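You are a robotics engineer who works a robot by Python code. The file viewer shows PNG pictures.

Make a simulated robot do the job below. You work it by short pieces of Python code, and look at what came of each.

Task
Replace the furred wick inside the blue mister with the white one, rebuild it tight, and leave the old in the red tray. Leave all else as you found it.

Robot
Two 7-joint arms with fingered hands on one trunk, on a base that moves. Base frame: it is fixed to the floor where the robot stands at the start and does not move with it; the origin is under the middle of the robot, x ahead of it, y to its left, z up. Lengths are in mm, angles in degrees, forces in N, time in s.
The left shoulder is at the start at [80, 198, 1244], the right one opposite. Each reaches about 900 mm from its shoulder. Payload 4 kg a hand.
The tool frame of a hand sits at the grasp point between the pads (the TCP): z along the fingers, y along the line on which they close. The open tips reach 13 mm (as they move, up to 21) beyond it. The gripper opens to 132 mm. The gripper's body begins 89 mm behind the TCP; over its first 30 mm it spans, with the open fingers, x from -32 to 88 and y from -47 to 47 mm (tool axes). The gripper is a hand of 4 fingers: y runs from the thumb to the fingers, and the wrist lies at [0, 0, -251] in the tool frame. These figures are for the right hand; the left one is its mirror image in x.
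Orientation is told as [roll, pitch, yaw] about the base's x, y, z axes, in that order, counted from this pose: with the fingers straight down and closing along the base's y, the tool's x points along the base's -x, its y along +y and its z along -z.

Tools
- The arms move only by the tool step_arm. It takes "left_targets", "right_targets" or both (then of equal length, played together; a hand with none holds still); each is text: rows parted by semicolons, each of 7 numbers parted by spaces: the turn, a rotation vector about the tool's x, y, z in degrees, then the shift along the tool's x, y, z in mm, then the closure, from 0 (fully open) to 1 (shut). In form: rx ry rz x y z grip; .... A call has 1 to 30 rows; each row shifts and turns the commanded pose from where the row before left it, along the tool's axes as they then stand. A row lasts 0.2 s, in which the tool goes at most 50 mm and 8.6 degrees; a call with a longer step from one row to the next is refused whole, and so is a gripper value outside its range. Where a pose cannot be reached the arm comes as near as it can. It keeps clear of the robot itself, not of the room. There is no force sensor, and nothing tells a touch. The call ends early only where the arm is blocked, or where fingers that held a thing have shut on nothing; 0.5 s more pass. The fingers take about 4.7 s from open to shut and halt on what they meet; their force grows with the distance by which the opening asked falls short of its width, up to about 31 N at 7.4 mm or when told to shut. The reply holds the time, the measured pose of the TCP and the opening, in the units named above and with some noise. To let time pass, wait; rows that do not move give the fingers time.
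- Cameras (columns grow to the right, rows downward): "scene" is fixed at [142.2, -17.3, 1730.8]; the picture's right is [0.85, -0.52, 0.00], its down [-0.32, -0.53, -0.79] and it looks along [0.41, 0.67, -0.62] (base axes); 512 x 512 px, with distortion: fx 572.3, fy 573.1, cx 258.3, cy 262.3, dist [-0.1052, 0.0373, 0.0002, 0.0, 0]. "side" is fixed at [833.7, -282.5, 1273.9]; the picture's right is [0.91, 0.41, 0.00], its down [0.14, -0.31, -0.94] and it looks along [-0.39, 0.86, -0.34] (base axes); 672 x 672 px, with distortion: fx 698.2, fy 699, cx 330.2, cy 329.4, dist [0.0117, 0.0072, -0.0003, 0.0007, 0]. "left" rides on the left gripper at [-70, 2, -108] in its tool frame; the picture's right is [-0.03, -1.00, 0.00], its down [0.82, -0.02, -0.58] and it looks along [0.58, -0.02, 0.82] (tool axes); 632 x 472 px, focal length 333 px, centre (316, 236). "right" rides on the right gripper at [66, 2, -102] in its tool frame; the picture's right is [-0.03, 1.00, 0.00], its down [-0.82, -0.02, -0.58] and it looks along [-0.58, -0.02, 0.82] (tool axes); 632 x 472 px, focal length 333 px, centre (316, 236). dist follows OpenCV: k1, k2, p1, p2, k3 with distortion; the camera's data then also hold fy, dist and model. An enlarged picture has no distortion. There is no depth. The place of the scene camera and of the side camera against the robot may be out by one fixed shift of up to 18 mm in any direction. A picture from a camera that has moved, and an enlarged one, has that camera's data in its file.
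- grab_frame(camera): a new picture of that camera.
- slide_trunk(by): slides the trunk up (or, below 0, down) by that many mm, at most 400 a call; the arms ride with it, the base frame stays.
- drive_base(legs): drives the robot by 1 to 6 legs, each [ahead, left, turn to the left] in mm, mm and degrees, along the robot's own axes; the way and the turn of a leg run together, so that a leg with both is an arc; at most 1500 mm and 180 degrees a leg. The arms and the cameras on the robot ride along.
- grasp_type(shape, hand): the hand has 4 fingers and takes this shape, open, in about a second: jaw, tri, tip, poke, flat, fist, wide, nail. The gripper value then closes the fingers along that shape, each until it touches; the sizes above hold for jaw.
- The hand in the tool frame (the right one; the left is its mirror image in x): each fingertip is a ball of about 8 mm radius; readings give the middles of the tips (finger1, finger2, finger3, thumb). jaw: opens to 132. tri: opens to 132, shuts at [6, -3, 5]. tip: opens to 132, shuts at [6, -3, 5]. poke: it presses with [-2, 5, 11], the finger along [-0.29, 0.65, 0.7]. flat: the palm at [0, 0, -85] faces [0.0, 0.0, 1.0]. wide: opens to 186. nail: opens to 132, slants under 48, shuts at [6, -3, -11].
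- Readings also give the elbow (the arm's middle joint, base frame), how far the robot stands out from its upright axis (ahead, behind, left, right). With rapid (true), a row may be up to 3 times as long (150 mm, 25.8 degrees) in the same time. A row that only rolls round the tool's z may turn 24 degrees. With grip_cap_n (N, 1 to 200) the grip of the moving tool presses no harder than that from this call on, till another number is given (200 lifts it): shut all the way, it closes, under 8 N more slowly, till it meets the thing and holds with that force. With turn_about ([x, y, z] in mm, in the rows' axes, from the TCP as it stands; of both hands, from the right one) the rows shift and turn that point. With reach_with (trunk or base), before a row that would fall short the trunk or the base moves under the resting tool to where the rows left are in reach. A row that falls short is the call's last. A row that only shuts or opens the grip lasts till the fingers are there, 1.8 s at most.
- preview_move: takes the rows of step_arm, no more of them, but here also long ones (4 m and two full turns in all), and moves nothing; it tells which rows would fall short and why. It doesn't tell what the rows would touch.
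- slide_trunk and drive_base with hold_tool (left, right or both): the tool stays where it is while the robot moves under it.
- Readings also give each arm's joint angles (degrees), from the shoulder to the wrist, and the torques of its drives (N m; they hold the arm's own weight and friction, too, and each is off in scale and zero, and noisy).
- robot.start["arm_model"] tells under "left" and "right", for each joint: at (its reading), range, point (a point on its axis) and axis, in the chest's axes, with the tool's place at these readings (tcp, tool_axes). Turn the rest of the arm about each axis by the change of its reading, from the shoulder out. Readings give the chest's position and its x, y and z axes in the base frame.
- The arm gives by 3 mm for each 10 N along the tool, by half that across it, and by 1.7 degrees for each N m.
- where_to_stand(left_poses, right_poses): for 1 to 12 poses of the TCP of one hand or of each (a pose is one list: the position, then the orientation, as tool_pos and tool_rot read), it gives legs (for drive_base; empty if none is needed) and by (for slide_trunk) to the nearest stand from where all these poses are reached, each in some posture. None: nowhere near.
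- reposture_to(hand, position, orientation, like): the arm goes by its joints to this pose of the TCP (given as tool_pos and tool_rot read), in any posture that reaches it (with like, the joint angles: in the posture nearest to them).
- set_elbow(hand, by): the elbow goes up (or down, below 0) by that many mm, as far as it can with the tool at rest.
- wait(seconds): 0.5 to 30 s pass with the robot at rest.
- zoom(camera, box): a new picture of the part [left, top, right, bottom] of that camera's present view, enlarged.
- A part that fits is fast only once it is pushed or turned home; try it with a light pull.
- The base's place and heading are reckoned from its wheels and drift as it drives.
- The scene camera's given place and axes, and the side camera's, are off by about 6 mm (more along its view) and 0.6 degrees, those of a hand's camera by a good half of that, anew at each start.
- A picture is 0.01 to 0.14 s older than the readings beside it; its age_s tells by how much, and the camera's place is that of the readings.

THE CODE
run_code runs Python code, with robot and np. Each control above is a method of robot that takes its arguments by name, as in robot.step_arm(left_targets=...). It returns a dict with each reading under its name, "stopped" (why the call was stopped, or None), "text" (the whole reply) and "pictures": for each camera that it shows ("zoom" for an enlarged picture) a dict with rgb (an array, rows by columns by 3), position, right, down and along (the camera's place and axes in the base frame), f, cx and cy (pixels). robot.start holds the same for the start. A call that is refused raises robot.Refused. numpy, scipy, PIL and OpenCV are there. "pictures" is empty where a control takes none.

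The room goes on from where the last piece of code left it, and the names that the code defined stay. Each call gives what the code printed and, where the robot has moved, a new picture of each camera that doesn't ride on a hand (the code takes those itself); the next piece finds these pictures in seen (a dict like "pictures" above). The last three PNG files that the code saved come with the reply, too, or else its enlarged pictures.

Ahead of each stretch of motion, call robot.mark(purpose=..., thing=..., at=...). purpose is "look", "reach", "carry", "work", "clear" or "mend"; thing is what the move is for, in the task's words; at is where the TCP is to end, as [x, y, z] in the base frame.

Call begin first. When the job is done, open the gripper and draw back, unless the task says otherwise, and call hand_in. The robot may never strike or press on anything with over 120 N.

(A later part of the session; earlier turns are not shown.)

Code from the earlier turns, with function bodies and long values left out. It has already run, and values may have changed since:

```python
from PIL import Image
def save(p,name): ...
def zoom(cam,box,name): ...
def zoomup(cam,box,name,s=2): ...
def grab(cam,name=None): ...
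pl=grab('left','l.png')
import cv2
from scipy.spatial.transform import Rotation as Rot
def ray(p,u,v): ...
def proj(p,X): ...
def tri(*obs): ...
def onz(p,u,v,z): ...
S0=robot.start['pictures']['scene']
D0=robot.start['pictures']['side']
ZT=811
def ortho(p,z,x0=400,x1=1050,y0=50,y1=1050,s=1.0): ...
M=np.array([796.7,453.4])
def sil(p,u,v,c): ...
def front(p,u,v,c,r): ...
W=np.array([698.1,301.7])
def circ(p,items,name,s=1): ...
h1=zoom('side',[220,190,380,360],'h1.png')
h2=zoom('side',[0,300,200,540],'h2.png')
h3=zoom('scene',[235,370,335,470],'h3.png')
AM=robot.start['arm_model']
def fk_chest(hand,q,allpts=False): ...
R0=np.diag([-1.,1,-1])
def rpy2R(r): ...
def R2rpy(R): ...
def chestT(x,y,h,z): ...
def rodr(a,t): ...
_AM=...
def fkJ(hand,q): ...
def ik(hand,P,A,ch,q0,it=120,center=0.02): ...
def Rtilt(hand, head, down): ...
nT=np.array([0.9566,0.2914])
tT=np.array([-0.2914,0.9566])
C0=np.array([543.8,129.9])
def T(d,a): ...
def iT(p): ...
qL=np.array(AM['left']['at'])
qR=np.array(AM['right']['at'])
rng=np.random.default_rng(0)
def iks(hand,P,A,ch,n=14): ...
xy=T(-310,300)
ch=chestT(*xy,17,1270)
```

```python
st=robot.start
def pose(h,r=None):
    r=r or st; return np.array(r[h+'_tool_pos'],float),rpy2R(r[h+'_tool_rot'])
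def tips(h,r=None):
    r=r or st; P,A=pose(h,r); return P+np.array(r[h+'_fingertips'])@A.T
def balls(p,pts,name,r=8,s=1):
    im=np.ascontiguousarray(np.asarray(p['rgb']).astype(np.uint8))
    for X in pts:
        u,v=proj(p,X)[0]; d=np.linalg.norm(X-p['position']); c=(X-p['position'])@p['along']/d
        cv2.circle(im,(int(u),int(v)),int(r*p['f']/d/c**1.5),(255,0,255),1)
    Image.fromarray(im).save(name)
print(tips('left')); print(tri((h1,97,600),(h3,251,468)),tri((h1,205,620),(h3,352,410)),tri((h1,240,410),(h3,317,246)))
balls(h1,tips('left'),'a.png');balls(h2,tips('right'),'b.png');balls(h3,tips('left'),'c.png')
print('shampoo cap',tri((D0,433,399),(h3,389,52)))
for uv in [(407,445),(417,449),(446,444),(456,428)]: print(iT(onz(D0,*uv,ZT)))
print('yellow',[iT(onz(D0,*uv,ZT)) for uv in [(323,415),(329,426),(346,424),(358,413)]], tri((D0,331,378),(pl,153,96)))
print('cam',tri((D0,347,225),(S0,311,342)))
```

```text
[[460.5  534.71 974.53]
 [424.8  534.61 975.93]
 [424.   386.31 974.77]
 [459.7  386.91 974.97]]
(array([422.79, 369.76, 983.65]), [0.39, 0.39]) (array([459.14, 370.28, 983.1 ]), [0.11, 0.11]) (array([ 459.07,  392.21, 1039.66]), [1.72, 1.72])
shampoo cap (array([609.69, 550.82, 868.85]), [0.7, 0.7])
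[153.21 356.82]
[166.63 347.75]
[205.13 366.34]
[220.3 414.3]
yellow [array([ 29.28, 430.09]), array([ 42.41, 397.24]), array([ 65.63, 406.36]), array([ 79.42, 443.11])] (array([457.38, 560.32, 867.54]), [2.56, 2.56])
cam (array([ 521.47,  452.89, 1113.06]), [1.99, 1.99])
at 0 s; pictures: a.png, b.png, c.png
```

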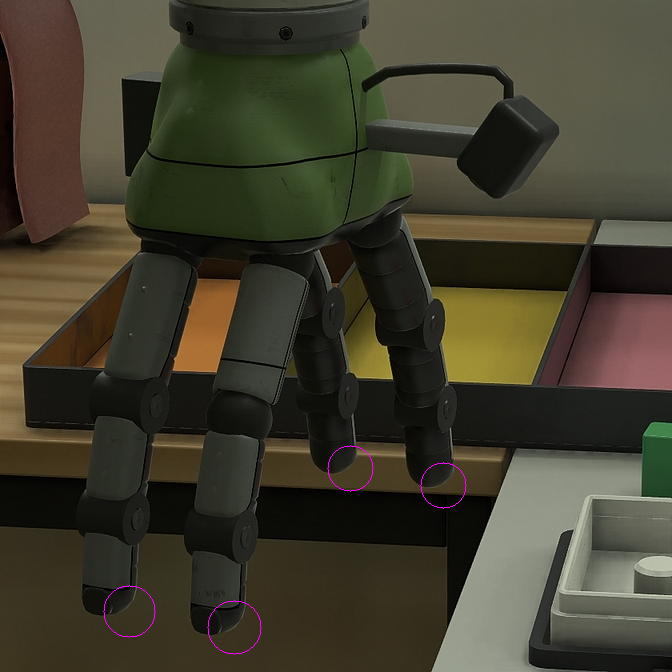

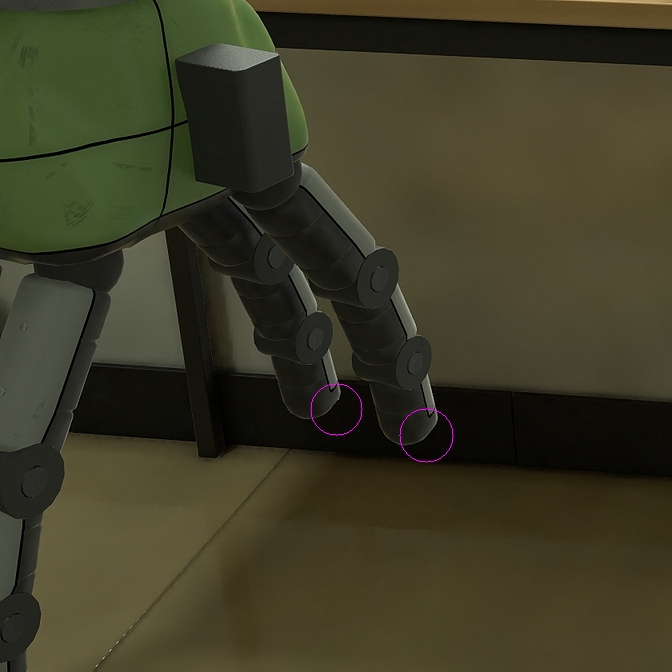

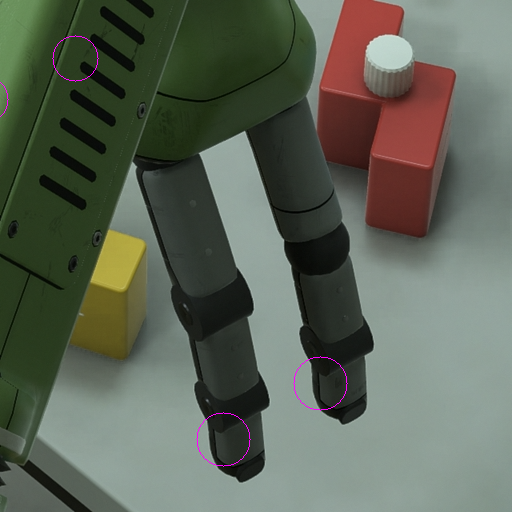

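```python
tl=tips('left')
o1=tri((h1,111,589),(h3,238,450));o2=tri((h1,217,606),(h3,340,393)); print(o1,o2,tl[2]-o1[0],tl[3]-o2[0])
def Rwickflat(head,down,roll):
    A=Rtilt('left',head,down); return A@Rot.from_euler('z',roll,degrees=True).as_matrix()
for d_,a_,zc in [(-315,300,1244),(-315,350,1244),(-315,350,1290)]:
    xy=T(d_,a_); ch=chestT(*xy,17,zc); print('stand',xy,zc)
    for P,yaw in (([*M,895],-90),([*M,895],230),([*M,1030],-90),([*M,1030],200),([*W,890],200),([*W,1030],200),([*T(290,85),812],-90),([*T(380,75),812],230),([*T(90,100),820],200)):
        q0=qR.copy();q0[6]=70-yaw;q0[5]=140
        q,e,pts=ik('right',P,rpy2R([0,0,yaw]),ch,q0); print(' R',np.array(P),yaw,q.round(),e,pts[3].round())
    for P,hd,dn in [([*M,838],0,18),([*M,838],-10,18),([*T(200,290),880],0,18),([*T(170,330),980],0,18),([*M,930],0,18),([*M,1020],0,18),([*M,930],-10,40)]:
        q,e,pts=ik('left',P,Rtilt('left',hd,dn),ch,[-23,-11,50,53,15,-37,93]); print(' L',np.array(P),hd,dn,q.round(),e,iT(pts[3]).round(),pts[3][2].round())
        q,e,pts=ik('left',P,Rtilt('left',hd,dn),ch,[-34,-10,54,42,121,39,-44]); print('   L+',q.round(),e,iT(pts[3]).round(),pts[3][2].round())
    for hd,dn,ro in [(5,72,180),(5,50,180),(5,90,0),(5,65,0)]:
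        for q,pts in iks('left',[665,905,815],Rwickflat(hd,dn,ro),ch,8): print(' tray',hd,dn,ro,q.round(),pts[3].round())
```

```text
(array([422.92, 376.76, 984.4 ]), [0.91, 0.91]) (array([459.16, 376.52, 984.88]), [0.73, 0.73]) [ 1.08  9.54 -9.63] [ 0.54 10.38 -9.9 ]
stand [155.05 325.09] 1244
 R [796.7 453.4 895. ] -90 [-13.  52.   2.  56. 124. 143. 154.] 0.0 [ 539.  303. 1074.]
 R [796.7 453.4 895. ] 230 [ -13.   41.   40.   18.  137.  124. -153.] 0.0 [ 531.  299. 1129.]
 R [ 796.7  453.4 1030. ] -90 [-13.  51.  45.  17. 119. 149. 149.] 0.0 [ 542.  305. 1195.]
 R [ 796.7  453.4 1030. ] 200 [ -13.   52.   48.   11.  123.  145. -137.] 0.0 [ 539.  304. 1205.]
 R [698.1 301.7 890. ] 200 [  -2.  -12.   88.   34.  125.  142. -146.] 0.0 [ 415.  202. 1072.]
 R [ 698.1  301.7 1030. ] 200 [  -5.  -66.   95.    2.   77.  164. -172.] 714.6 [ 250.  142. 1046.]
 R [796.44 295.72 812.  ] -90 [  2.  27.  20.  60. 128. 137. 144.] 0.0 [ 505.  217. 1008.]
 R [885.45 312.38 812.  ] 230 [   2.   65.   -3.   24.  148.  103. -158.] 0.0 [ 594.  237. 1124.]
 R [600.75 251.79 820.  ] 200 [   0.  -42.   83.   66.  128.  137. -145.] 0.0 [ 311.  165. 1016.]
 L [796.7 453.4 838. ] 0 18 [-29.  -2.  22.  73. -21. -29. 127.] 0.0 [-161.  454.] 932.0
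   L+ [-29. -18.  72.  25. 116.  15. -30.] 0.0 [-147.  446.] 1014.0
 L [796.7 453.4 838. ] -10 18 [-23. -12.  44.  56.  18. -20.  81.] 0.0 [-157.  462.] 958.0
   L+ [-23. -20.  76.  20.  43.  -7.  49.] 0.0 [-142.  456.] 1023.0
 L [650.61 465.59 880.  ] 0 18 [-33. -26.  19. 110. -17. -41. 129.] 0.0 [-284.  527.] 922.0
   L+ [-33. -42.  49.  90. 139.  34. -64.] 0.0 [-286.  528.] 958.0
 L [610.26 495.12 980.  ] 0 18 [-28. -37.  31. 125.   1. -57. 119.] 0.0 [-308.  535.] 939.0
   L+ [-28. -35.  28. 127. 150.  58. -92.] 0.0 [-307.  534.] 935.0
 L [796.7 453.4 930. ] 0 18 [-29. -12.  47.  70. -10. -41. 121.] 0.0 [-158.  453.] 964.0
   L+ [-29. -25.  80.  38. 144.  28. -67.] 0.0 [-161.  454.] 1026.0
 L [ 796.7  453.4 1020. ] 0 18 [-29. -13.  58.  72.  -1. -55. 119.] 0.0 [-143.  444.] 988.0
   L+ [-29. -13.  59.  71. 150.  55. -90.] 0.0 [-144.  445.] 990.0
 L [796.7 453.4 930. ] -10 40 [-23.  -7.  63.  55.  23. -72. 106.] 0.0 [-109.  441.] 1015.0
   L+ [ -23.   24.   -2.  102.  157.   88. -119.] 0.0 [-86. 431.] 950.0
 tray 5 72 180 [  24.   32.   21.   48.   43. -105.  -93.] [ 357.  697. 1031.]
 tray 5 50 180 [  30.    8.   46.   42.   50.  -79. -114.] [ 294.  666. 1009.]
 tray 5 90 0 [  20.   63.   -2.   26.  147.  105. -155.] [ 423.  723. 1118.]
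 tray 5 90 0 [  20.   63.   -2.   26.   33. -105.   91.] [ 423.  723. 1118.]
 tray 5 65 0 [  26.   40.   -8.   75.  162.  104. -159.] [337. 689. 992.]
 tray 5 65 0 [  26.   29.   16.   59.   47. -101.   85.] [ 336.  688. 1003.]
stand [140.48 372.92] 1244
 R [796.7 453.4 895. ] -90 [ -8.  44.  18.  49. 124. 143. 149.] 0.0 [ 527.  325. 1074.]
 R [796.7 453.4 895. ] 230 [  -8.   37.   47.   15.  137.  124. -158.] 0.0 [ 519.  322. 1131.]
 R [ 796.7  453.4 1030. ] -90 [ -8.  48.  51.  14. 119. 149. 144.] 0.0 [ 530.  327. 1195.]
 R [ 796.7  453.4 1030. ] 200 [  -8.   48.   53.   10.  122.  146. -143.] 0.0 [ 528.  326. 1202.]
 R [698.1 301.7 890. ] 200 [   4.  -12.   88.   33.  125.  141. -152.] 0.0 [ 405.  235. 1075.]
 R [ 698.1  301.7 1030. ] 200 [  -1.  -66.   95.    2.   77.  164. -172.] 711.1 [ 235.  193. 1046.]
 R [796.44 295.72 812.  ] -90 [  7.  27.  23.  56. 130. 135. 140.] 0.0 [ 498.  244. 1014.]
 R [885.45 312.38 812.  ] 230 [   7.   74.  -12.   19.  151.   96. -159.] 0.5 [ 594.  261. 1149.]
 R [600.75 251.79 820.  ] 200 [   9.  -42.   85.   63.  130.  135. -152.] 0.0 [ 301.  209. 1021.]
 L [796.7 453.4 838. ] 0 18 [-35.  10.   7.  77. -30. -33. 139.] 0.0 [-144.  481.] 929.0
   L+ [-35. -10.  61.  29. 112.  22. -29.] 0.0 [-134.  474.] 1003.0
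 L [796.7 453.4 838. ] -10 18 [-29.  -5.  40.  54.  -3. -19. 103.] 0.0 [-142.  493.] 960.0
   L+ [-29. -12.  76.   9. 115.   3. -26.] 0.0 [-122.  482.] 1039.0
 L [650.61 465.59 880.  ] 0 18 [-42. -18.  14. 108. -25. -48. 141.] 0.0 [-255.  563.] 915.0
   L+ [-42. -38.  51.  83. 125.  41. -54.] 0.0 [-258.  565.] 957.0
 L [610.26 495.12 980.  ] 0 18 [-39. -31.  31. 120. -10. -62. 131.] 0.0 [-275.  578.] 933.0
   L+ [-39. -33.  35. 118. 136.  61. -82.] 0.0 [-277.  579.] 938.0
 L [796.7 453.4 930. ] 0 18 [-35.  -3.  38.  71. -17. -44. 130.] 0.0 [-141.  479.] 960.0
   L+ [-35. -17.  75.  35. 133.  32. -57.] 0.0 [-144.  481.] 1025.0
 L [ 796.7  453.4 1020. ] 0 18 [-35.  -6.  54.  68.  -8. -56. 127.] 0.0 [-129.  471.] 993.0
   L+ [-35. -12.  68.  56. 142.  51. -79.] 0.0 [-135.  475.] 1016.0
 L [796.7 453.4 930. ] -10 40 [-29.  -1.  62.  49.  17. -70. 112.] 0.0 [-98. 469.] 1025.0
   L+ [ -29.   24.    5.   93.  154.   85. -113.] 0.0 [-79. 458.] 962.0
 tray 5 72 180 [ 19.  38.  -1.  71. 153. 112.  24.] [344. 720. 998.]
 tray 5 72 180 [  19.   25.   29.   48.   43. -105.  -87.] [ 341.  718. 1023.]
 tray 5 50 180 [  25.    2.   46.   51.   47.  -80. -107.] [275. 687. 992.]
 tray 5 50 180 [  25.   22.    0.   85.   50.  -90. -100.] [279. 691. 948.]
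 tray 5 90 0 [  15.   51.   12.   30.   37. -112.   99.] [ 407.  741. 1092.]
 tray 5 90 0 [  15.   50.   14.   28.  144.  111. -154.] [ 407.  741. 1095.]
 tray 5 65 0 [ 21.  12.  50.  36.  41. -92.  84.] [ 317.  707. 1035.]
stand [140.48 372.92] 1290
 R [796.7 453.4 895. ] -90 [ -8.  49.  -2.  58. 130. 135. 155.] 0.0 [ 523.  324. 1096.]
 R [796.7 453.4 895. ] 230 [  -8.   37.   39.   20.  140.  119. -155.] 0.0 [ 519.  322. 1149.]
 R [ 796.7  453.4 1030. ] -90 [ -8.  43.  46.  22. 122. 146. 147.] 0.0 [ 528.  326. 1202.]
 R [ 796.7  453.4 1030. ] 200 [  -8.   43.   52.   14.  126.  140. -138.] 0.0 [ 525.  325. 1217.]
 R [698.1 301.7 890. ] 200 [   4.  -13.   82.   35.  132.  132. -145.] 0.0 [ 401.  234. 1101.]
 R [ 698.1  301.7 1030. ] 200 [   4.   -6.   95.   25.  105.  164. -172.] 31.1 [ 421.  239. 1158.]
 R [796.44 295.72 812.  ] -90 [  7.  34.   3.  64. 135. 126. 145.] 0.0 [ 495.  244. 1040.]
 R [885.45 312.38 812.  ] 230 [   7.   72.  -14.   16.  154.   88. -156.] 13.1 [ 590.  261. 1182.]
 R [600.75 251.79 820.  ] 200 [   9.  -39.   76.   64.  135.  126. -147.] 0.0 [ 297.  209. 1048.]
 L [796.7 453.4 838. ] 0 18 [-35.  16.  -3.  73. -44. -26. 151.] 0.0 [-140.  478.] 974.0
   L+ [-35.  -2.  45.  34. 101.  21. -16.] 0.0 [-128.  470.] 1023.0
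 L [796.7 453.4 838. ] -10 18 [-29.   2.  27.  54.  -9. -12. 106.] 0.0 [-136.  490.] 992.0
   L+ [-29.  -6.  56.  22.  97.   3.  -7.] 0.0 [-121.  481.] 1043.0
 L [650.61 465.59 880.  ] 0 18 [-42. -12.   3. 106. -33. -41. 147.] 0.0 [-257.  565.] 955.0
   L+ [-42. -38.  53.  73. 116.  34. -39.] 0.0 [-255.  562.] 1005.0
 L [610.26 495.12 980.  ] 0 18 [-39. -29.  23. 119. -16. -54. 133.] 0.0 [-287.  587.] 973.0
   L+ [-39. -35.  33. 113. 135.  52. -73.] 0.0 [-289.  589.] 984.0
 L [796.7 453.4 930. ] 0 18 [-35.   3.  24.  74. -22. -39. 133.] 0.0 [-144.  481.] 988.0
   L+ [-35. -14.  71.  29. 123.  26. -43.] 0.0 [-140.  478.] 1066.0
 L [ 796.7  453.4 1020. ] 0 18 [-35.  -6.  48.  69. -13. -50. 128.] 0.0 [-137.  476.] 1023.0
   L+ [-35. -16.  73.  45. 139.  41. -69.] 0.0 [-143.  481.] 1068.0
 L [796.7 453.4 930. ] -10 40 [-29.  -2.  58.  47.  15. -62. 109.] 0.0 [-102.  471.] 1059.0
   L+ [ -29.   24.   -1.   91.  157.   76. -109.] 0.0 [-91. 465.] 997.0
 tray 5 72 180 [ 19.  24.  31.  38.  37. -93. -94.] [ 340.  717. 1071.]
 tray 5 50 180 [  25.    1.   73.    2. -163.   55.   23.] [ 288.  699. 1113.]
 tray 5 50 180 [  25.   17.    9.   73.   47.  -79. -107.] [275. 687. 996.]
 tray 5 90 0 [  15.   59.   -2.   27.   31. -100.   93.] [ 413.  745. 1140.]
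 tray 5 90 0 [  15.   59.   -5.   29.  149.  100. -148.] [ 413.  745. 1137.]
 tray 5 65 0 [ 21.  15.  41.  36.  39. -85.  80.] [ 317.  708. 1065.]
 tray 5 65 0 [ 21.  26.   9.  64.  42. -94.  85.] [ 317.  707. 1025.]
at 0 s; pictures: none, as the robot has not moved
```

```python
def show(r,h=('left','right')):
    global st
    st=r
    print('t',r['clock'],'stopped',r['stopped'],'chest',r['chest position'],r['robot x, y, heading'])
    for k in ([h] if isinstance(h,str) else h):
        print(' ',k,r[k+'_tool_pos'],r[k+'_tool_rot'],'w',r[k+'_grip_width'],'q',r[k+'_joint angles'],'\n    tq',r[k+'_joint torques'],'tips',r[k+'_fingertips'])
OFF=np.array([0.8,10,-9.8])
tg=T(-320,320)+OFF[:2]-np.array([1.1,-0.3]); th=np.radians(17)
V=np.array([[np.sin(th),-(1-np.cos(th))],[1-np.cos(th),np.sin(th)]])/th
leg=np.linalg.solve(V,tg); print(leg)
robot.mark(purpose='reach',thing='blue mister',at=[568,532,1026])
r=robot.slide_trunk(by=45)
r=robot.drive_base(legs=[[float(leg[0]),float(leg[1]),17]]); show(r); print(r['text'])
```

```text
[195.46 329.09]
t 4.2 stopped None chest [149.0, 356.5, 1286.8] [149.5, 352.6, 16.8]
  left [437.7, 922.1, 1024.8] [-0.1, 0.1, 16.9] w 131.6 q [36.1, -2.4, 96.5, 23.9, 106.0, 163.7, 159.9] 
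    tq [-1.13, 11.23, 12.71, 5.83, -0.04, 0.09, 0.05] tips [[-18.1, 74.1, 5.5], [17.6, 74.0, 4.1], [18.4, -74.3, 5.0], [-17.3, -73.7, 4.8]]
  right [571.5, 532.6, 1027.7] [-0.1, 0.1, 16.8] w 131.6 q [-33.2, -1.1, 95.3, 23.9, 105.7, 164.0, 49.0] 
    tq [0.23, 13.84, 9.02, 8.39, -0.12, -0.09, -0.2] tips [[17.9, 74.9, 5.0], [-17.6, 73.7, 5.2], [-18.3, -73.4, 4.9], [17.5, -74.5, 4.6]]
clock: 4.2
left_tool_pos: [437.7, 922.1, 1024.8]
left_tool_rot: [-0.1, 0.1, 16.9]
left_grip_width: 131.6
left_shape: jaw
left_fingertips: [[-18.1, 74.1, 5.5], [17.6, 74.0, 4.1], [18.4, -74.3, 5.0], [-17.3, -73.7, 4.8]]
left_joint angles: [36.1, -2.4, 96.5, 23.9, 106.0, 163.7, 159.9]
left_joint torques: [-1.13, 11.23, 12.71, 5.83, -0.04, 0.09, 0.05]
left_elbow: [262.7, 691.9, 1162.5]
right_tool_pos: [571.5, 532.6, 1027.7]
right_tool_rot: [-0.1, 0.1, 16.8]
right_grip_width: 131.6
right_shape: jaw
right_fingertips: [[17.9, 74.9, 5.0], [-17.6, 73.7, 5.2], [-18.3, -73.4, 4.9], [17.5, -74.5, 4.6]]
right_joint angles: [-33.2, -1.1, 95.3, 23.9, 105.7, 164.0, 49.0]
right_joint torques: [0.23, 13.84, 9.02, 8.39, -0.12, -0.09, -0.2]
right_elbow: [383.6, 312.9, 1168.3]
trunk travel left (down, up): [-696.0, 144.0]
robot x, y, heading: [149.5, 352.6, 16.8]
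stands out: [536.0, 275.0, 544.0, 289.0]
chest position: [149.0, 356.5, 1286.8]
chest axes: [[0.9575, 0.2883, -0.0022], [-0.2883, 0.9575, -0.0018], [0.0016, 0.0024, 1.0]]
at 4 s; pictures: scene, side
```

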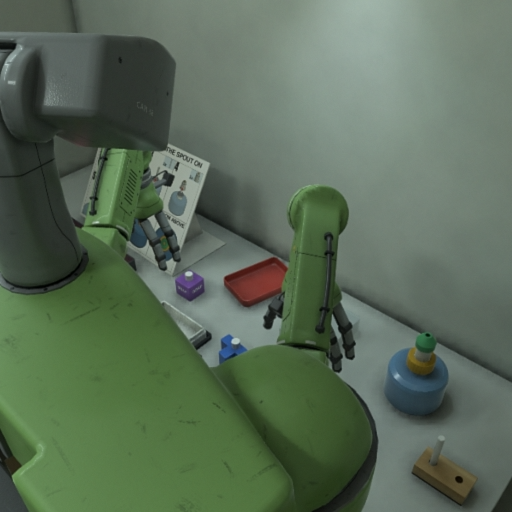

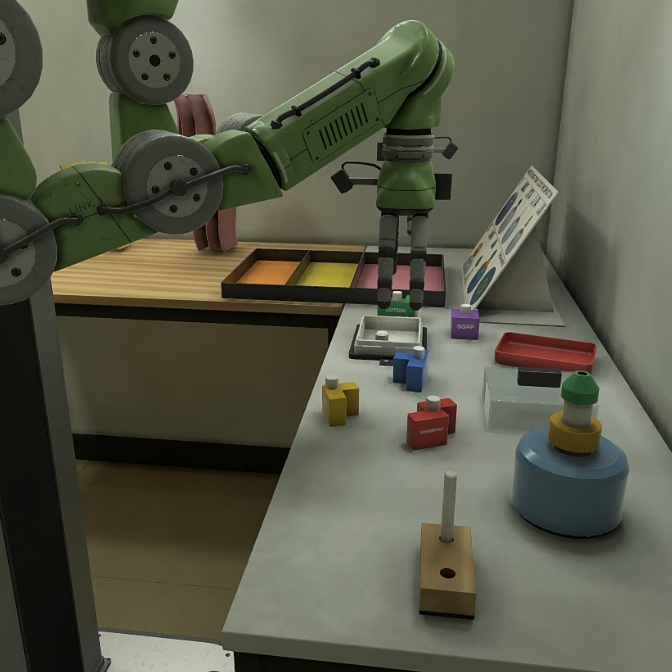

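```python
t1=zoom('scene',[215,240,305,330],'t1.png')
g1=zoom('side',[345,205,460,320],'g1.png'); g2=zoom('scene',[260,285,365,390],'g2.png')
pr0=grab('right','r.png'); pl0=grab('left')
balls(g1,tips('right'),'g1.png');balls(g2,tips('right'),'g2.png')
def hcat(names,out):
    ims=[Image.open(n) for n in names]; im=Image.new('RGB',(sum(i.width for i in ims),max(i.height for i in ims)));x=0
    for i in ims: im.paste(i,(x,0));x+=i.width
    im.save(out)
hcat(['g1.png','g2.png'],'a.png'); save(pl0,'l.png'); hcat(['r.png','l.png'],'b.png'); save(t1,'c.png')
```

```text
at 4 s; pictures: l.png, b.png, c.png
```

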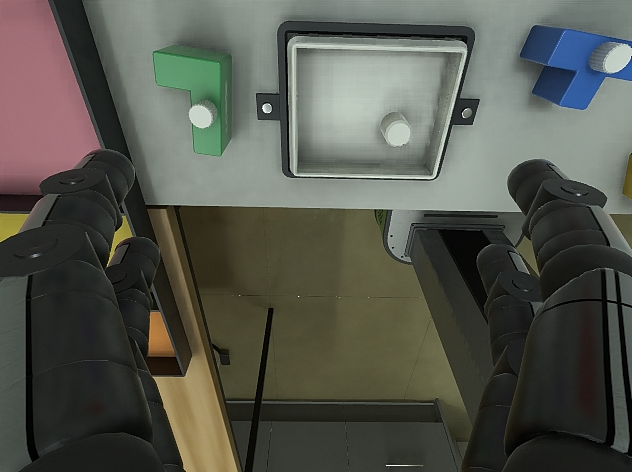

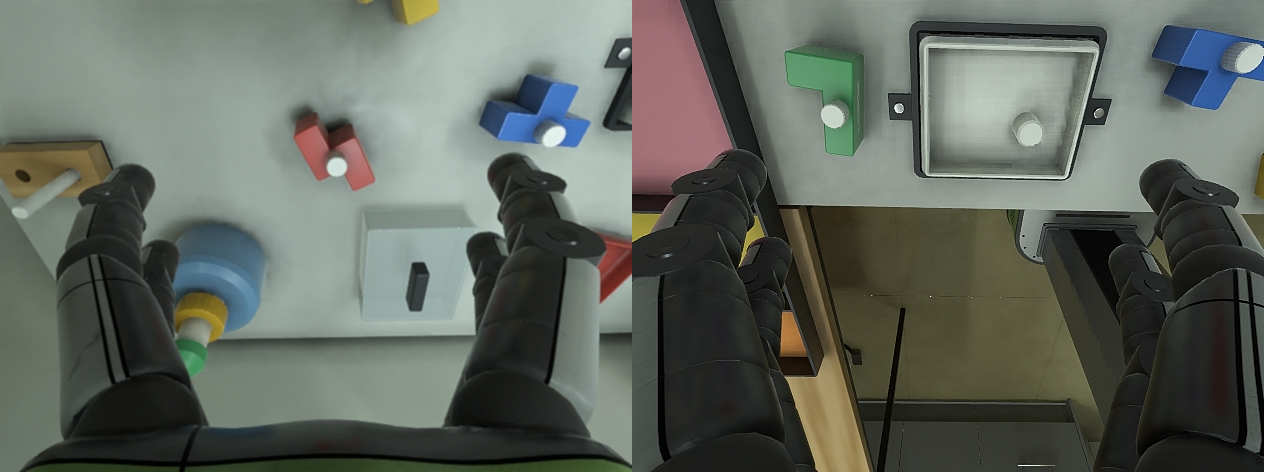

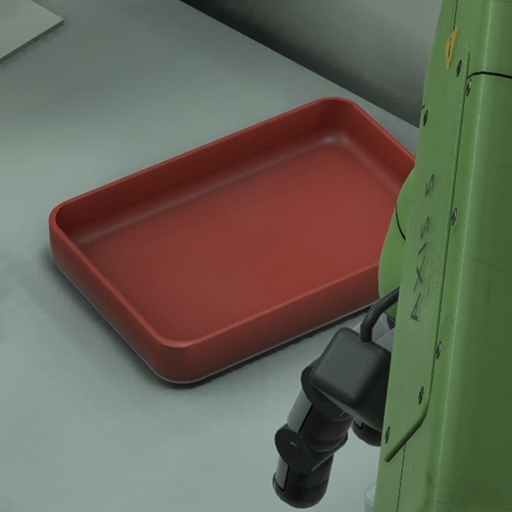

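View /workdir/runs/start0/a.png

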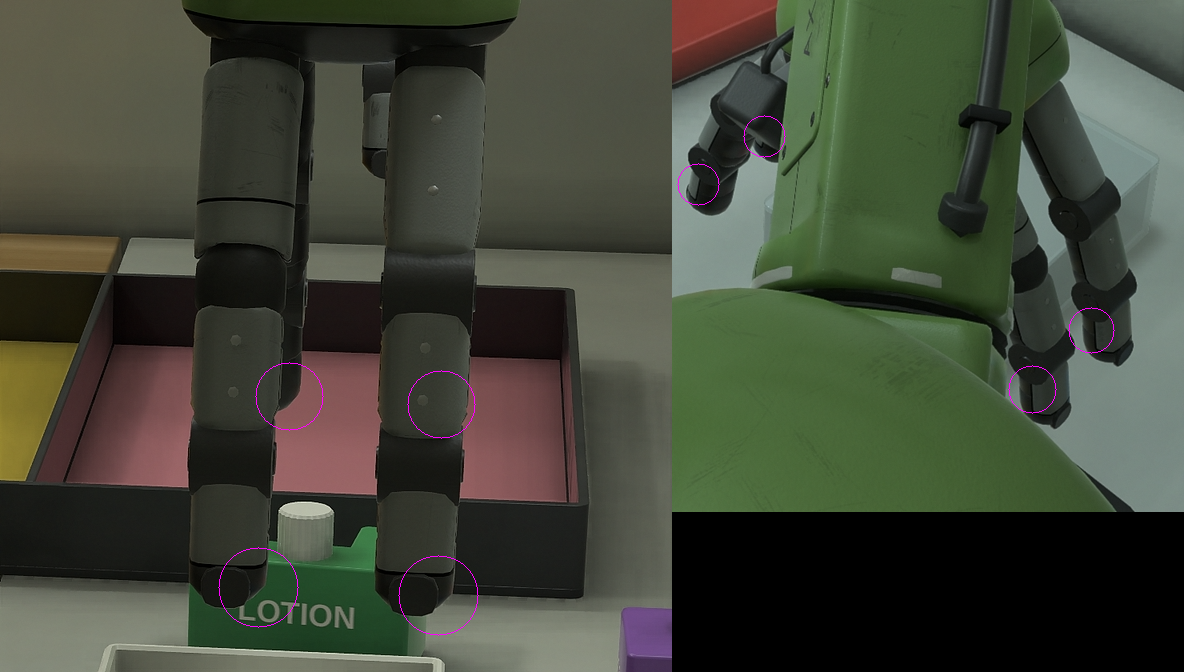

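```python
tr=tips('right')
o1=tri((g1,228,566),(g2,374,400));o2=tri((g1,414,574),(g2,435,340)); print(o1,o2,tr[3]-o1[0],tr[2]-o2[0])
OFF=(tr[3]-o1[0]+tr[2]-o2[0])/2; print(OFF)
from scipy.interpolate import PchipInterpolator
from scipy.ndimage import gaussian_filter1d
CMD={h:[*pose(h),0.0] for h in ('left','right')}
def G(w,full=132.): return float(np.clip(1-w/full,0,1))
def Dn(yaw): return rpy2R([0,0,yaw])
def plan(h,wps,v=35,w=7.5,n=None,blend=12,ease=True,grip=None,start=None):
    # wps: list of (P,A or None); returns list of (P,A,g) with rounded corners and eased ends
    P0,A0,g0=start or CMD[h]; Ps=[P0];As=[A0];S=[0]
    for P,A in wps:
        P=np.array(P,float);A=As[-1] if A is None else A
        ang=np.degrees(Rot.from_matrix(As[-1].T@A).magnitude())
        S.append(S[-1]+max(np.linalg.norm(P-Ps[-1])/v,ang/w,1e-6));Ps.append(P);As.append(A)
    from scipy.spatial.transform import Slerp
    N=600; s=np.linspace(0,S[-1],N); D=np.stack([np.interp(s,S,np.array(Ps)[:,k]) for k in range(3)],1)
    if len(wps)>1 and blend>0:
        sg=blend/v/S[-1]*N; E=np.vstack([2*D[0]-D[:0:-1],D,2*D[-1]-D[-2::-1]]); D=gaussian_filter1d(E,sg,axis=0,mode='nearest')[N-1:2*N-1]
    sl=Slerp(S,Rot.from_matrix(np.array(As)))
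    m=n or max(1,int(np.ceil(S[-1]+(1 if ease and S[-1]>1.5 else 0))))
    wt=np.ones(m)
    if ease and m>2: wt[0]=wt[-1]=0.5
    u=np.minimum(np.cumsum(wt)/wt.sum()*S[-1],S[-1])
    g=g0 if grip is None else grip
    return [(np.array([np.interp(x,s,D[:,k]) for k in range(3)]),sl(x).as_matrix(),g) for x in u]
def rows(h,seq,start=None):
    P,A,g=start or CMD[h];out=[]
    for P1,A1,g1_ in seq:
        rv=np.degrees(Rot.from_matrix(A.T@A1).as_rotvec()); d=A.T@(P1-P)
        out.append(' '.join('%.3f'%x for x in [*rv,*d,g1_])); P,A=P1,A1
    return '; '.join(out)
def go(left=None,right=None,quiet=False,**kw):
    sq={h:list(s) for h,s in (('left',left),('right',right)) if s}
    n=max(len(s) for s in sq.values())
    for h in sq: sq[h]+= [sq[h][-1]]*(n-len(sq[h]))
    r=robot.step_arm(**{h+'_targets':rows(h,s) for h,s in sq.items()},**kw)
    show(r,list(sq))
    for h,s in sq.items():
        CMD[h]=list(s[-1]); P,A=pose(h,r)
        print('   ',h,'meas-cmd',P-CMD[h][0],np.degrees(Rot.from_matrix(A@CMD[h][1].T).as_rotvec()))
    if r['stopped']: print(r['text'])
    return r
def pv(left=None,right=None):
    sq={h:list(s) for h,s in (('left',left),('right',right)) if s}
    n=max(len(s) for s in sq.values())
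    for h in sq: sq[h]+= [sq[h][-1]]*(n-len(sq[h]))
    r=robot.preview_move(**{h+'_targets':rows(h,s) for h,s in sq.items()}); print(n,'rows:',r['text']); return r
Mr=M+OFF[:2]; DZ=OFF[2]
sq=plan('right',[([*(Mr+[-25,8]),1018],Dn(-75)),([*Mr,997],Dn(-90))],grip=G(46))
r=pv(right=sq); print(r.keys())
```

```text
(array([ 573.24,  445.8 , 1030.26]), [0.21, 0.21]) (array([ 607.94,  456.88, 1029.77]), [0.42, 0.42]) [ 3.04 10.41 -6.99] [ 2.29 10.73 -6.87]
[ 2.66 10.57 -6.93]
16 rows: every row is in reach
right fingertips at the last pose, as now bent (base frame): [[872.0, 480.0, 991.0], [872.0, 444.0, 991.0], [724.0, 444.0, 991.0], [724.0, 480.0, 991.0]]
dict_keys(['stopped', 'text', 'every row is in reach', 'right fingertips at the last pose, as now bent (base frame)', 'pictures'])
at 4 s; pictures: scene, side
```

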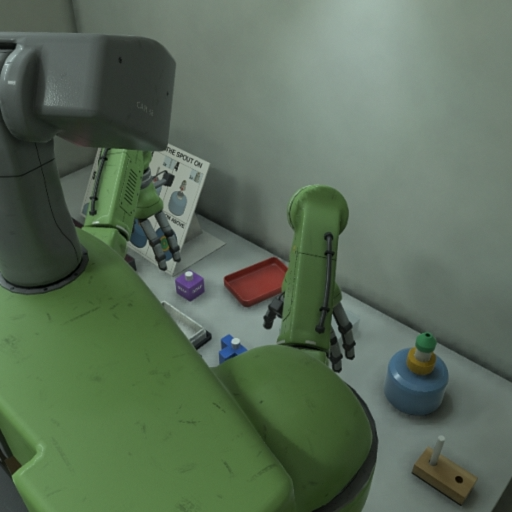

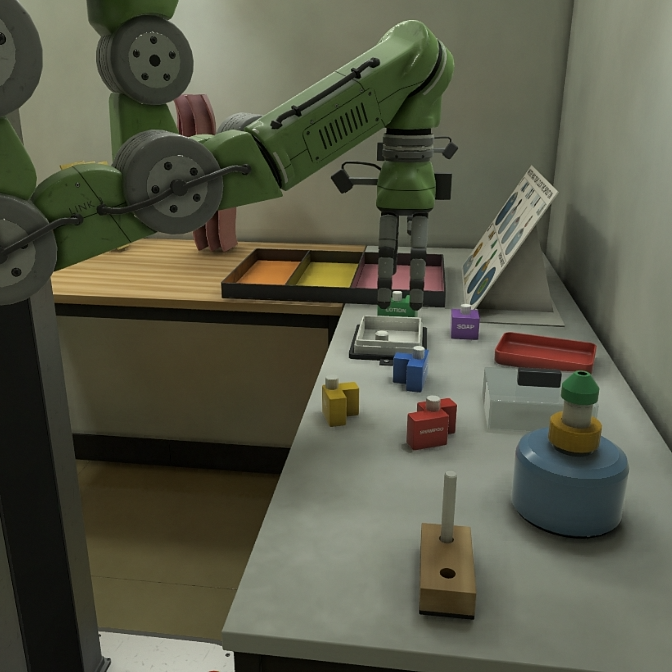

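```python
def mark(p,t,at): robot.mark(purpose=p,thing=t,at=[round(float(x),1) for x in at])
mark('reach','green spout of the blue mister',sq[-1][0])
r=go(right=sq); print(r['pictures'].keys())
def zm(cam,box): return robot.zoom(camera=cam,box=[int(round(b)) for b in box])['pictures']['zoom']
def zat(cam,Xc,half):
    p=S0 if cam=='scene' else D0; u,v=proj(p,np.array(Xc,float))[0]; n=p['rgb'].shape[0]
    u=np.clip(u,half,n-half);v=np.clip(v,half,n-half)
    return zm(cam,[u-half,v-half,u+half,v+half])
def img(p): return np.ascontiguousarray(np.asarray(p['rgb']).astype(np.uint8))
def withballs(p,pts,r=8):
    im=img(p)
    for X in pts:
        u,v=proj(p,X)[0]; d=np.linalg.norm(X-p['position']); c=(X-p['position'])@p['along']/d
        cv2.circle(im,(int(round(u)),int(round(v))),int(r*p['f']/d/c**1.5),(255,0,255),1)
    return im
def out(name,*ims):
    ims=[img(i) if isinstance(i,dict) else i for i in ims]; H=max(i.shape[0] for i in ims)
    Image.fromarray(np.hstack([np.pad(i,((0,H-i.shape[0]),(0,0),(0,0))) for i in ims])).save(name)
a=zat('side',[*M,985],60);b=zat('scene',[*M,985],45);c=grab('right')
out('a.png',withballs(a,tips('right')-OFF));out('b.png',withballs(b,tips('right')-OFF));out('c.png',withballs(c,tips('right')))
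```

```text
t 7.9 stopped None chest [151.7, 355.7, 1284.3] [149.5, 352.5, 16.7]
  right [798.3, 463.7, 996.1] [0.1, -0.2, -90.2] w 45.7 q [-11.4, 42.8, 37.7, 31.2, 121.4, 145.7, 149.9] 
    tq [-0.27, 22.89, 8.79, 8.43, -0.05, -0.31, -0.21] tips [[18.2, 29.9, 5.0], [-18.6, 30.7, 4.9], [-17.0, -30.2, 4.8], [18.3, -30.8, 4.9]]
    right meas-cmd [-1.06 -0.27 -0.9 ] [-0.2 -0.1 -0.2]
dict_keys([])
at 8 s; pictures: scene, side, a.png, b.png, c.png
```

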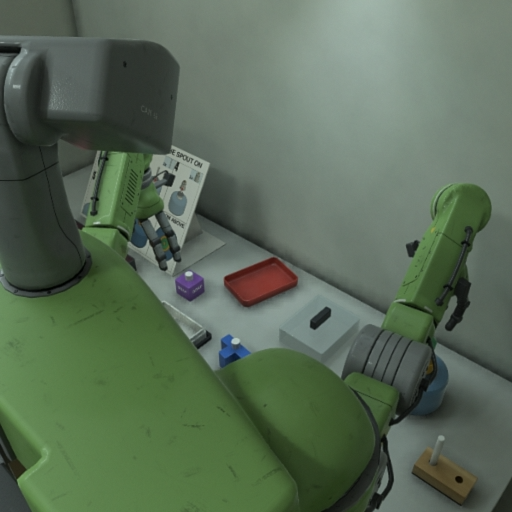

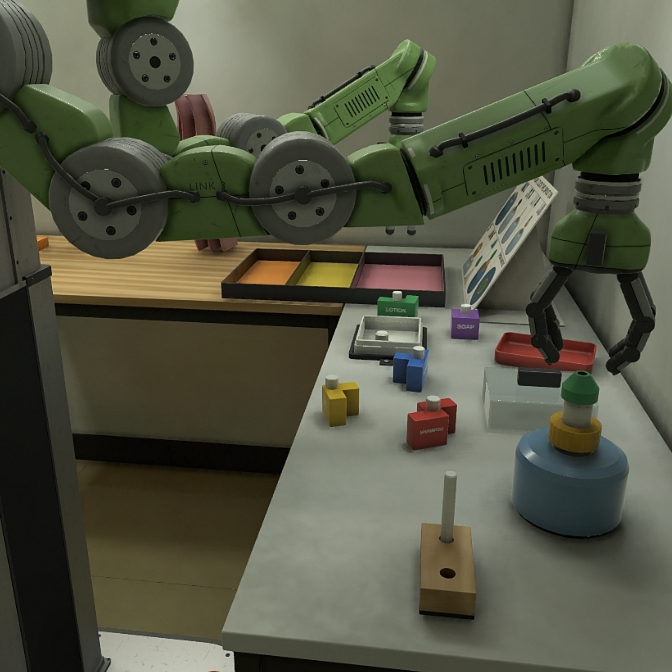

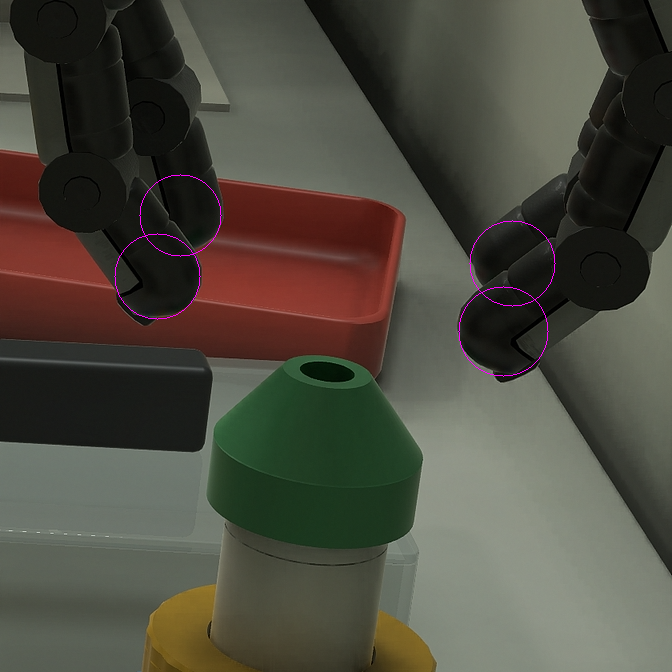

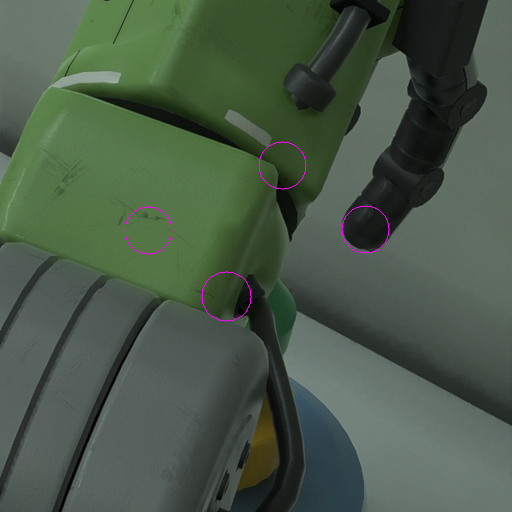

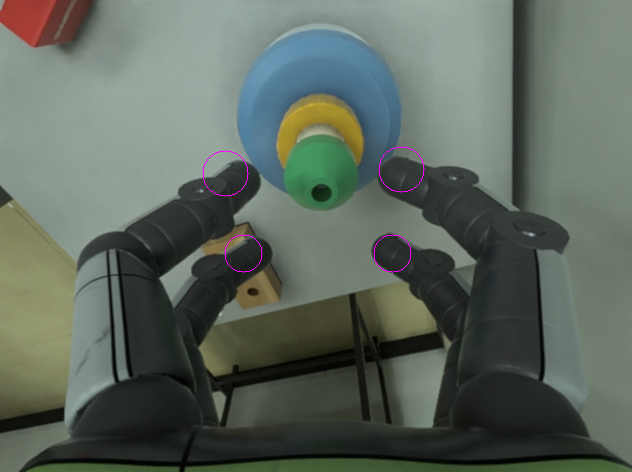

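```python
pr1=c; st_pr1=dict(st)
def chnow(): return np.array(st['chest position']),np.array(st['chest axes']).T
def Tr(d,a): return T(d,a)+OFF[:2]
def iTr(p): return iT(np.array(p)[:2]-OFF[:2])
ch=chnow()
for hd in (7,12):
  AL=Rtilt('left',hd,12); PL=np.array([*Mr,841])-5*AL[:,2]
  for q0 in ([-38,-10,50,40,110,35,-30],[-38,5,15,75,-40,-35,150]):
    print(hd)
    for P in (PL,PL-AL[:,2]*60+[0,0,20],PL-AL[:,2]*140+[0,0,80],np.array([*Mr,940]),np.array([*Mr,1020])):
        q,e,pts=ik('left',P,AL,ch,q0,center=0.005); q0=q; print(P.round(),q.round(),e,'elb',iTr(pts[3]).round(),pts[3][2].round(),'wr',iTr(pts[5]).round(),pts[5][2].round(),'j3',iTr(pts[2]).round(),pts[2][2].round())
t2=zm('scene',[215,240,305,330]); out('a.png',t2)
```

```text
7
[795. 463. 842.] [-36.  -2.  32.  48.  86.  30.  -6.] 0.0 elb [-147.  451.] 990.0 wr [ 89. 279.] 894.0 j3 [-241.  519.] 1117.0
[736. 456. 875.] [-40. -20.  48.  56.  94.  35. -18.] 0.0 elb [-197.  483.] 995.0 wr [ 31. 289.] 927.0 j3 [-281.  554.] 1127.0
[659. 447. 951.] [-48. -39.  57.  78. 103.  49. -37.] 0.0 elb [-251.  532.] 1006.0 wr [-46. 303.] 1003.0 j3 [-308.  596.] 1155.0
[799. 464. 940.] [-36. -13.  54.  50. 110.  34. -35.] 0.0 elb [-154.  457.] 1019.0 wr [ 94. 278.] 992.0 j3 [-267.  538.] 1121.0
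[ 799.  464. 1020.] [-36. -18.  70.  49. 121.  40. -51.] 0.0 elb [-155.  457.] 1049.0 wr [ 94. 278.] 1072.0 j3 [-280.  547.] 1125.0
7
[795. 463. 842.] [-36.  18. -12.  79. -65. -31. 172.] 10.2 elb [-154.  456.] 961.0 wr [ 90. 280.] 896.0 j3 [-196.  487.] 1124.0
[736. 456. 875.] [-40.   5.  -7.  95. -53. -39. 166.] 0.0 elb [-202.  487.] 948.0 wr [ 32. 289.] 927.0 j3 [-226.  507.] 1117.0
[659. 447. 951.] [-48.  -9.   0. 116. -40. -56. 158.] 0.0 elb [-247.  528.] 947.0 wr [-46. 303.] 1003.0 j3 [-254.  536.] 1118.0
[799. 464. 940.] [-36.  11.   0.  91. -37. -41. 148.] 0.0 elb [-154.  457.] 962.0 wr [ 94. 278.] 992.0 j3 [-210.  497.] 1120.0
[ 799.  464. 1020.] [-36.  11.   7.  98. -23. -53. 137.] 0.0 elb [-141.  448.] 971.0 wr [ 94. 278.] 1072.0 j3 [-211.  498.] 1120.0
12
[795. 463. 842.] [-38.   1.  31.  46.  83.  38.  -6.] 0.0 elb [-140.  439.] 994.0 wr [ 86. 257.] 894.0 j3 [-234.  514.] 1117.0
[737. 451. 875.] [-44. -16.  45.  55.  90.  45. -18.] 0.0 elb [-189.  470.] 993.0 wr [ 28. 263.] 927.0 j3 [-270.  548.] 1123.0
[661. 434. 951.] [-53. -34.  56.  75.  95.  60. -35.] 0.0 elb [-235.  514.] 1003.0 wr [-50. 269.] 1003.0 j3 [-293.  591.] 1145.0
[799. 464. 940.] [-38.  -9.  50.  51. 103.  42. -32.] 0.0 elb [-149.  447.] 1016.0 wr [ 91. 257.] 992.0 j3 [-257.  532.] 1118.0
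[ 799.  464. 1020.] [-38. -14.  64.  52. 113.  48. -48.] 0.0 elb [-149.  447.] 1041.0 wr [ 91. 257.] 1072.0 j3 [-268.  541.] 1121.0
12
[795. 463. 842.] [-38.  23. -18.  80. -65. -39. 172.] 30.0 elb [-149.  446.] 964.0 wr [ 87. 260.] 900.0 j3 [-187.  477.] 1129.0
[737. 451. 875.] [-44.  10. -12.  94. -56. -48. 172.] 7.6 elb [-193.  475.] 950.0 wr [ 28. 263.] 928.0 j3 [-215.  496.] 1119.0
[661. 434. 951.] [-53.  -2.  -5. 115. -44. -65. 167.] 0.0 elb [-232.  510.] 945.0 wr [-50. 269.] 1003.0 j3 [-241.  522.] 1117.0
[799. 464. 940.] [-38.  15.  -3.  90. -43. -48. 158.] 0.0 elb [-149.  447.] 965.0 wr [ 91. 257.] 992.0 j3 [-204.  490.] 1122.0
[ 799.  464. 1020.] [-38.  14.   4.  98. -29. -58. 146.] 0.0 elb [-137.  437.] 973.0 wr [ 91. 257.] 1072.0 j3 [-204.  491.] 1122.0
at 8 s; pictures: a.png
```

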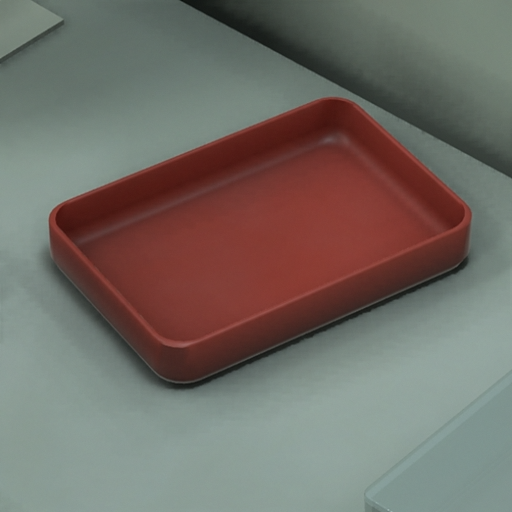

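```python
AL=Rtilt('left',7,12); PL=np.array([*Mr,841])-5*AL[:,2]
PL0=PL-AL[:,2]*130+[0,0,75]
qg,e,_=ik('left',PL0,AL,ch,[-48,-39,57,78,103,49,-37],center=0.005); print(PL0,qg,e)
q0=np.array(st['left_joint angles'])
for s in np.linspace(0,1,11):
    p,A,J,pts=fkJ('left',q0+(qg-q0)*s); p=ch[1]@p+ch[0];A=ch[1]@A;pts=pts@ch[1].T+ch[0]; cam=p+A@[-85,0,-121]
    print(round(s,1),iTr(p).round(),p[2].round(),'cam',iTr(cam).round(),cam[2].round(),'wr',iTr(pts[5]).round(),pts[5][2].round(),'z',A[:,2])
```

```text
[668.3  447.88 944.07] [-46.77 -34.91  51.96  79.66 104.18  48.03 -37.51] 0.0
0.0 [122. 777.] 1027.0 cam [207. 777.] 1148.0 wr [122. 777.] 1278.0 z [ 0.  0. -1.]
0.1 [140. 762.] 998.0 cam [218. 696.] 1105.0 wr [156. 723.] 1245.0 z [-0.1   0.13 -0.99]
0.2 [163. 744.] 975.0 cam [201. 630.] 1062.0 wr [178. 663.] 1212.0 z [-0.15  0.29 -0.94]
0.3 [191. 719.] 959.0 cam [170. 589.] 1026.0 wr [187. 600.] 1180.0 z [-0.12  0.46 -0.88]
0.4 [222. 684.] 948.0 cam [143. 571.] 1002.0 wr [184. 537.] 1148.0 z [-0.03  0.6  -0.8 ]
0.5 [251. 637.] 941.0 cam [133. 565.] 994.0 wr [169. 478.] 1117.0 z [ 0.13  0.7  -0.7 ]
0.6 [273. 577.] 938.0 cam [141. 552.] 1001.0 wr [142. 424.] 1088.0 z [ 0.32  0.73 -0.6 ]
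0.7 [284. 505.] 938.0 cam [160. 517.] 1018.0 wr [106. 377.] 1062.0 z [ 0.53  0.69 -0.49]
0.8 [279. 424.] 940.0 cam [171. 452.] 1037.0 wr [ 63. 341.] 1037.0 z [ 0.73  0.57 -0.39]
0.9 [254. 340.] 942.0 cam [157. 366.] 1051.0 wr [ 14. 315.] 1015.0 z [ 0.88  0.37 -0.29]
1.0 [206. 259.] 944.0 cam [107. 276.] 1052.0 wr [-36. 301.] 996.0 z [ 0.97  0.12 -0.21]
at 8 s; pictures: none, as the robot has not moved
```

```python
PL0=PL-AL[:,2]*165+[0,0,75]
qg,e,_=ik('left',PL0,AL,ch,qg,center=0.005); print(PL0,qg,e,R2rpy(AL))
mark('reach','blue mister (tank, to hold it)',PL0)
r=robot.reposture_to(hand='left',position=PL0.tolist(),orientation=R2rpy(AL).tolist(),like=qg.tolist()); show(r)
CMD['left']=[PL0.copy(),AL.copy(),0.0]
pl1=grab('left'); st_pl1=dict(st)
def withcirc(p,items,im=None,col=(255,0,255)):
    im=img(p) if im is None else im
    a=np.linspace(0,2*np.pi,120)
    for c,z,r in items:
        P=np.stack([c[0]+r*np.cos(a),c[1]+r*np.sin(a),np.full(len(a),z)],1)
        for u,v in proj(p,P): cv2.circle(im,(int(round(u)),int(round(v))),0,col,-1)
    return im
prof=[(978.1,8.5),(961.5,19),(949,19),(918,27),(896.7,27),(874.5,60),(814,60)]
out('a.png',withcirc(pl1,[(Mr,z+DZ,r_) for z,r_ in prof],withballs(pl1,tips('left'))))
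a=zat('side',PL0-OFF,110); out('b.png',withballs(a,tips('left')-OFF))
```

```text
[634.32 443.71 951.34] [-51.18 -36.8   45.84  90.32 102.23  54.07 -39.86] 0.0 [  0. -78.   7.]
t 12.3 stopped None chest [151.2, 353.5, 1284.9] [149.5, 352.5, 16.7]
  left [634.0, 443.9, 950.4] [-0.5, -77.8, 7.3] w 131.6 q [-51.2, -63.3, 96.3, 48.2, 85.9, 47.4, -12.8] 
    tq [-0.46, 2.82, 11.85, 6.52, -0.68, -0.22, 0.02] tips [[-18.1, 74.1, 5.5], [17.6, 74.0, 4.1], [18.4, -74.3, 5.0], [-17.3, -73.7, 4.8]]
  right [799.5, 462.0, 995.8] [0.0, -0.2, -90.0] w 45.7 q [-11.4, 43.1, 37.2, 31.3, 121.7, 145.4, 150.0] 
    tq [-0.3, 22.85, 9.02, 8.61, -0.1, -0.14, -0.16] tips [[18.2, 29.9, 5.0], [-18.6, 30.7, 4.9], [-17.0, -30.2, 4.8], [18.3, -30.8, 4.9]]
at 12 s; pictures: scene, side, a.png, b.png
```

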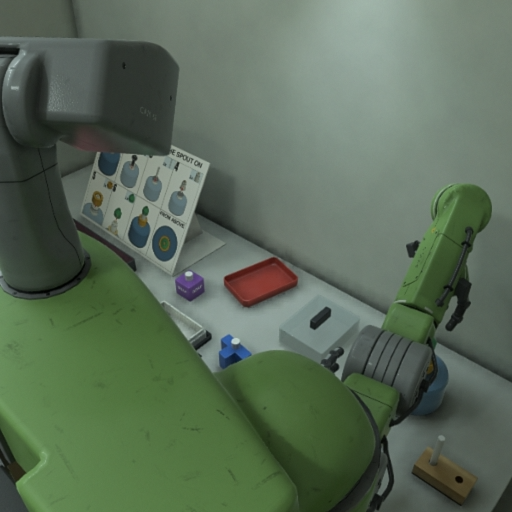

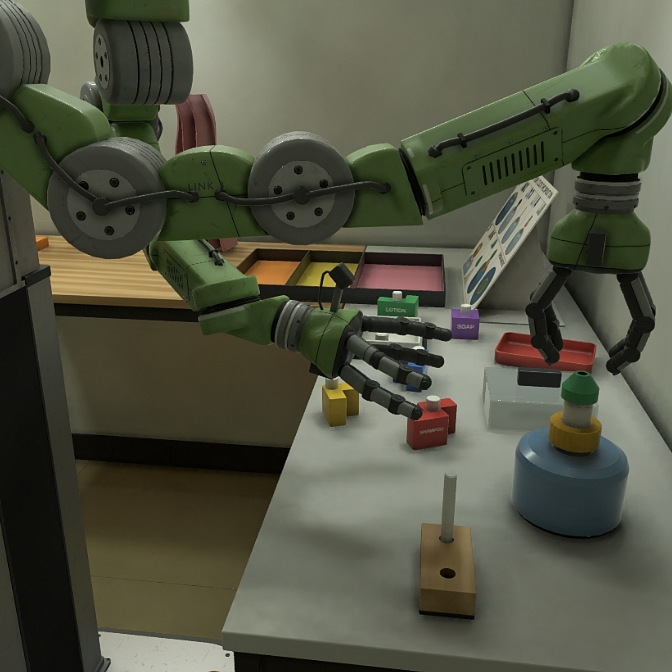

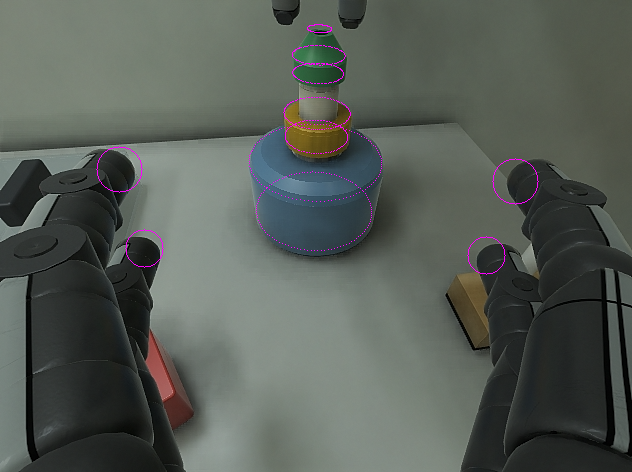

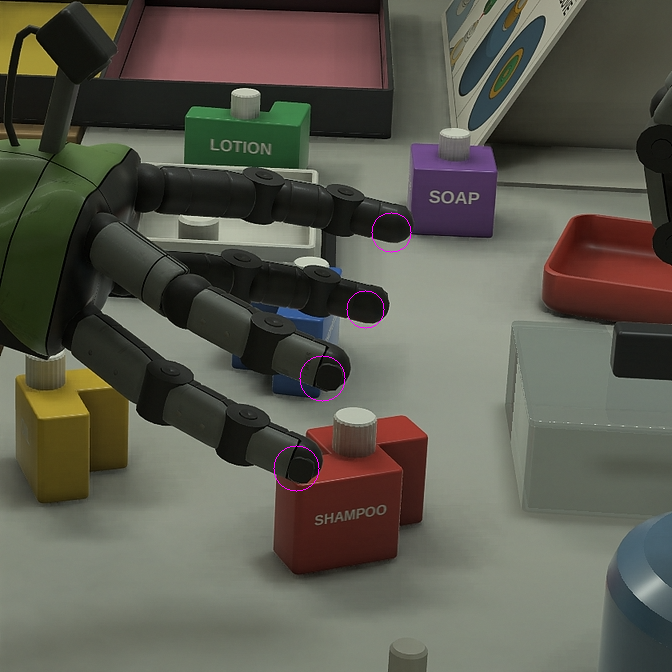

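```python
PL=np.array([*Mr,839])-5*AL[:,2]+AL[:,1]*0.8
print(AL)
sq=plan('left',[(PL-AL[:,2]*70+[0,0,22],None),(PL-AL[:,2]*25+[0,0,2],None),(PL,None)],v=22)
r=pv(left=sq)
if 'every row is in reach' in r['text']:
    mark('reach','blue mister (tank, to hold it)',PL); go(left=sq)
    pl2=grab('left'); pr2=grab('right'); a=zat('side',[*M,870],130)
    out('a.png',pl2,pr2); out('b.png',withballs(a,tips('left')-OFF))
```

```text
[[-0.21 -0.12  0.97]
 [-0.03  0.99  0.12]
 [-0.98  0.   -0.21]]
10 rows: every row is in reach
left fingertips at the last pose, as now bent (base frame): [[794.0, 538.0, 857.0], [787.0, 538.0, 821.0], [805.0, 391.0, 821.0], [812.0, 392.0, 857.0]]
t 14.7 stopped None chest [151.1, 354.7, 1279.9] [149.5, 352.5, 16.8]
  left [792.9, 463.9, 839.1] [-0.5, -77.8, 7.4] w 131.6 q [-35.9, -7.3, 52.0, 27.5, 72.9, 30.0, 8.7] 
    tq [-0.24, 10.41, 12.56, 6.15, -0.41, 0.08, 0.02] tips [[-18.1, 74.1, 5.5], [17.6, 74.0, 4.1], [18.4, -74.3, 5.0], [-17.3, -73.7, 4.8]]
    left meas-cmd [-1.51 -0.27 -0.94] [-0.13  0.19 -0.09]
at 15 s; pictures: scene, side, a.png, b.png
```

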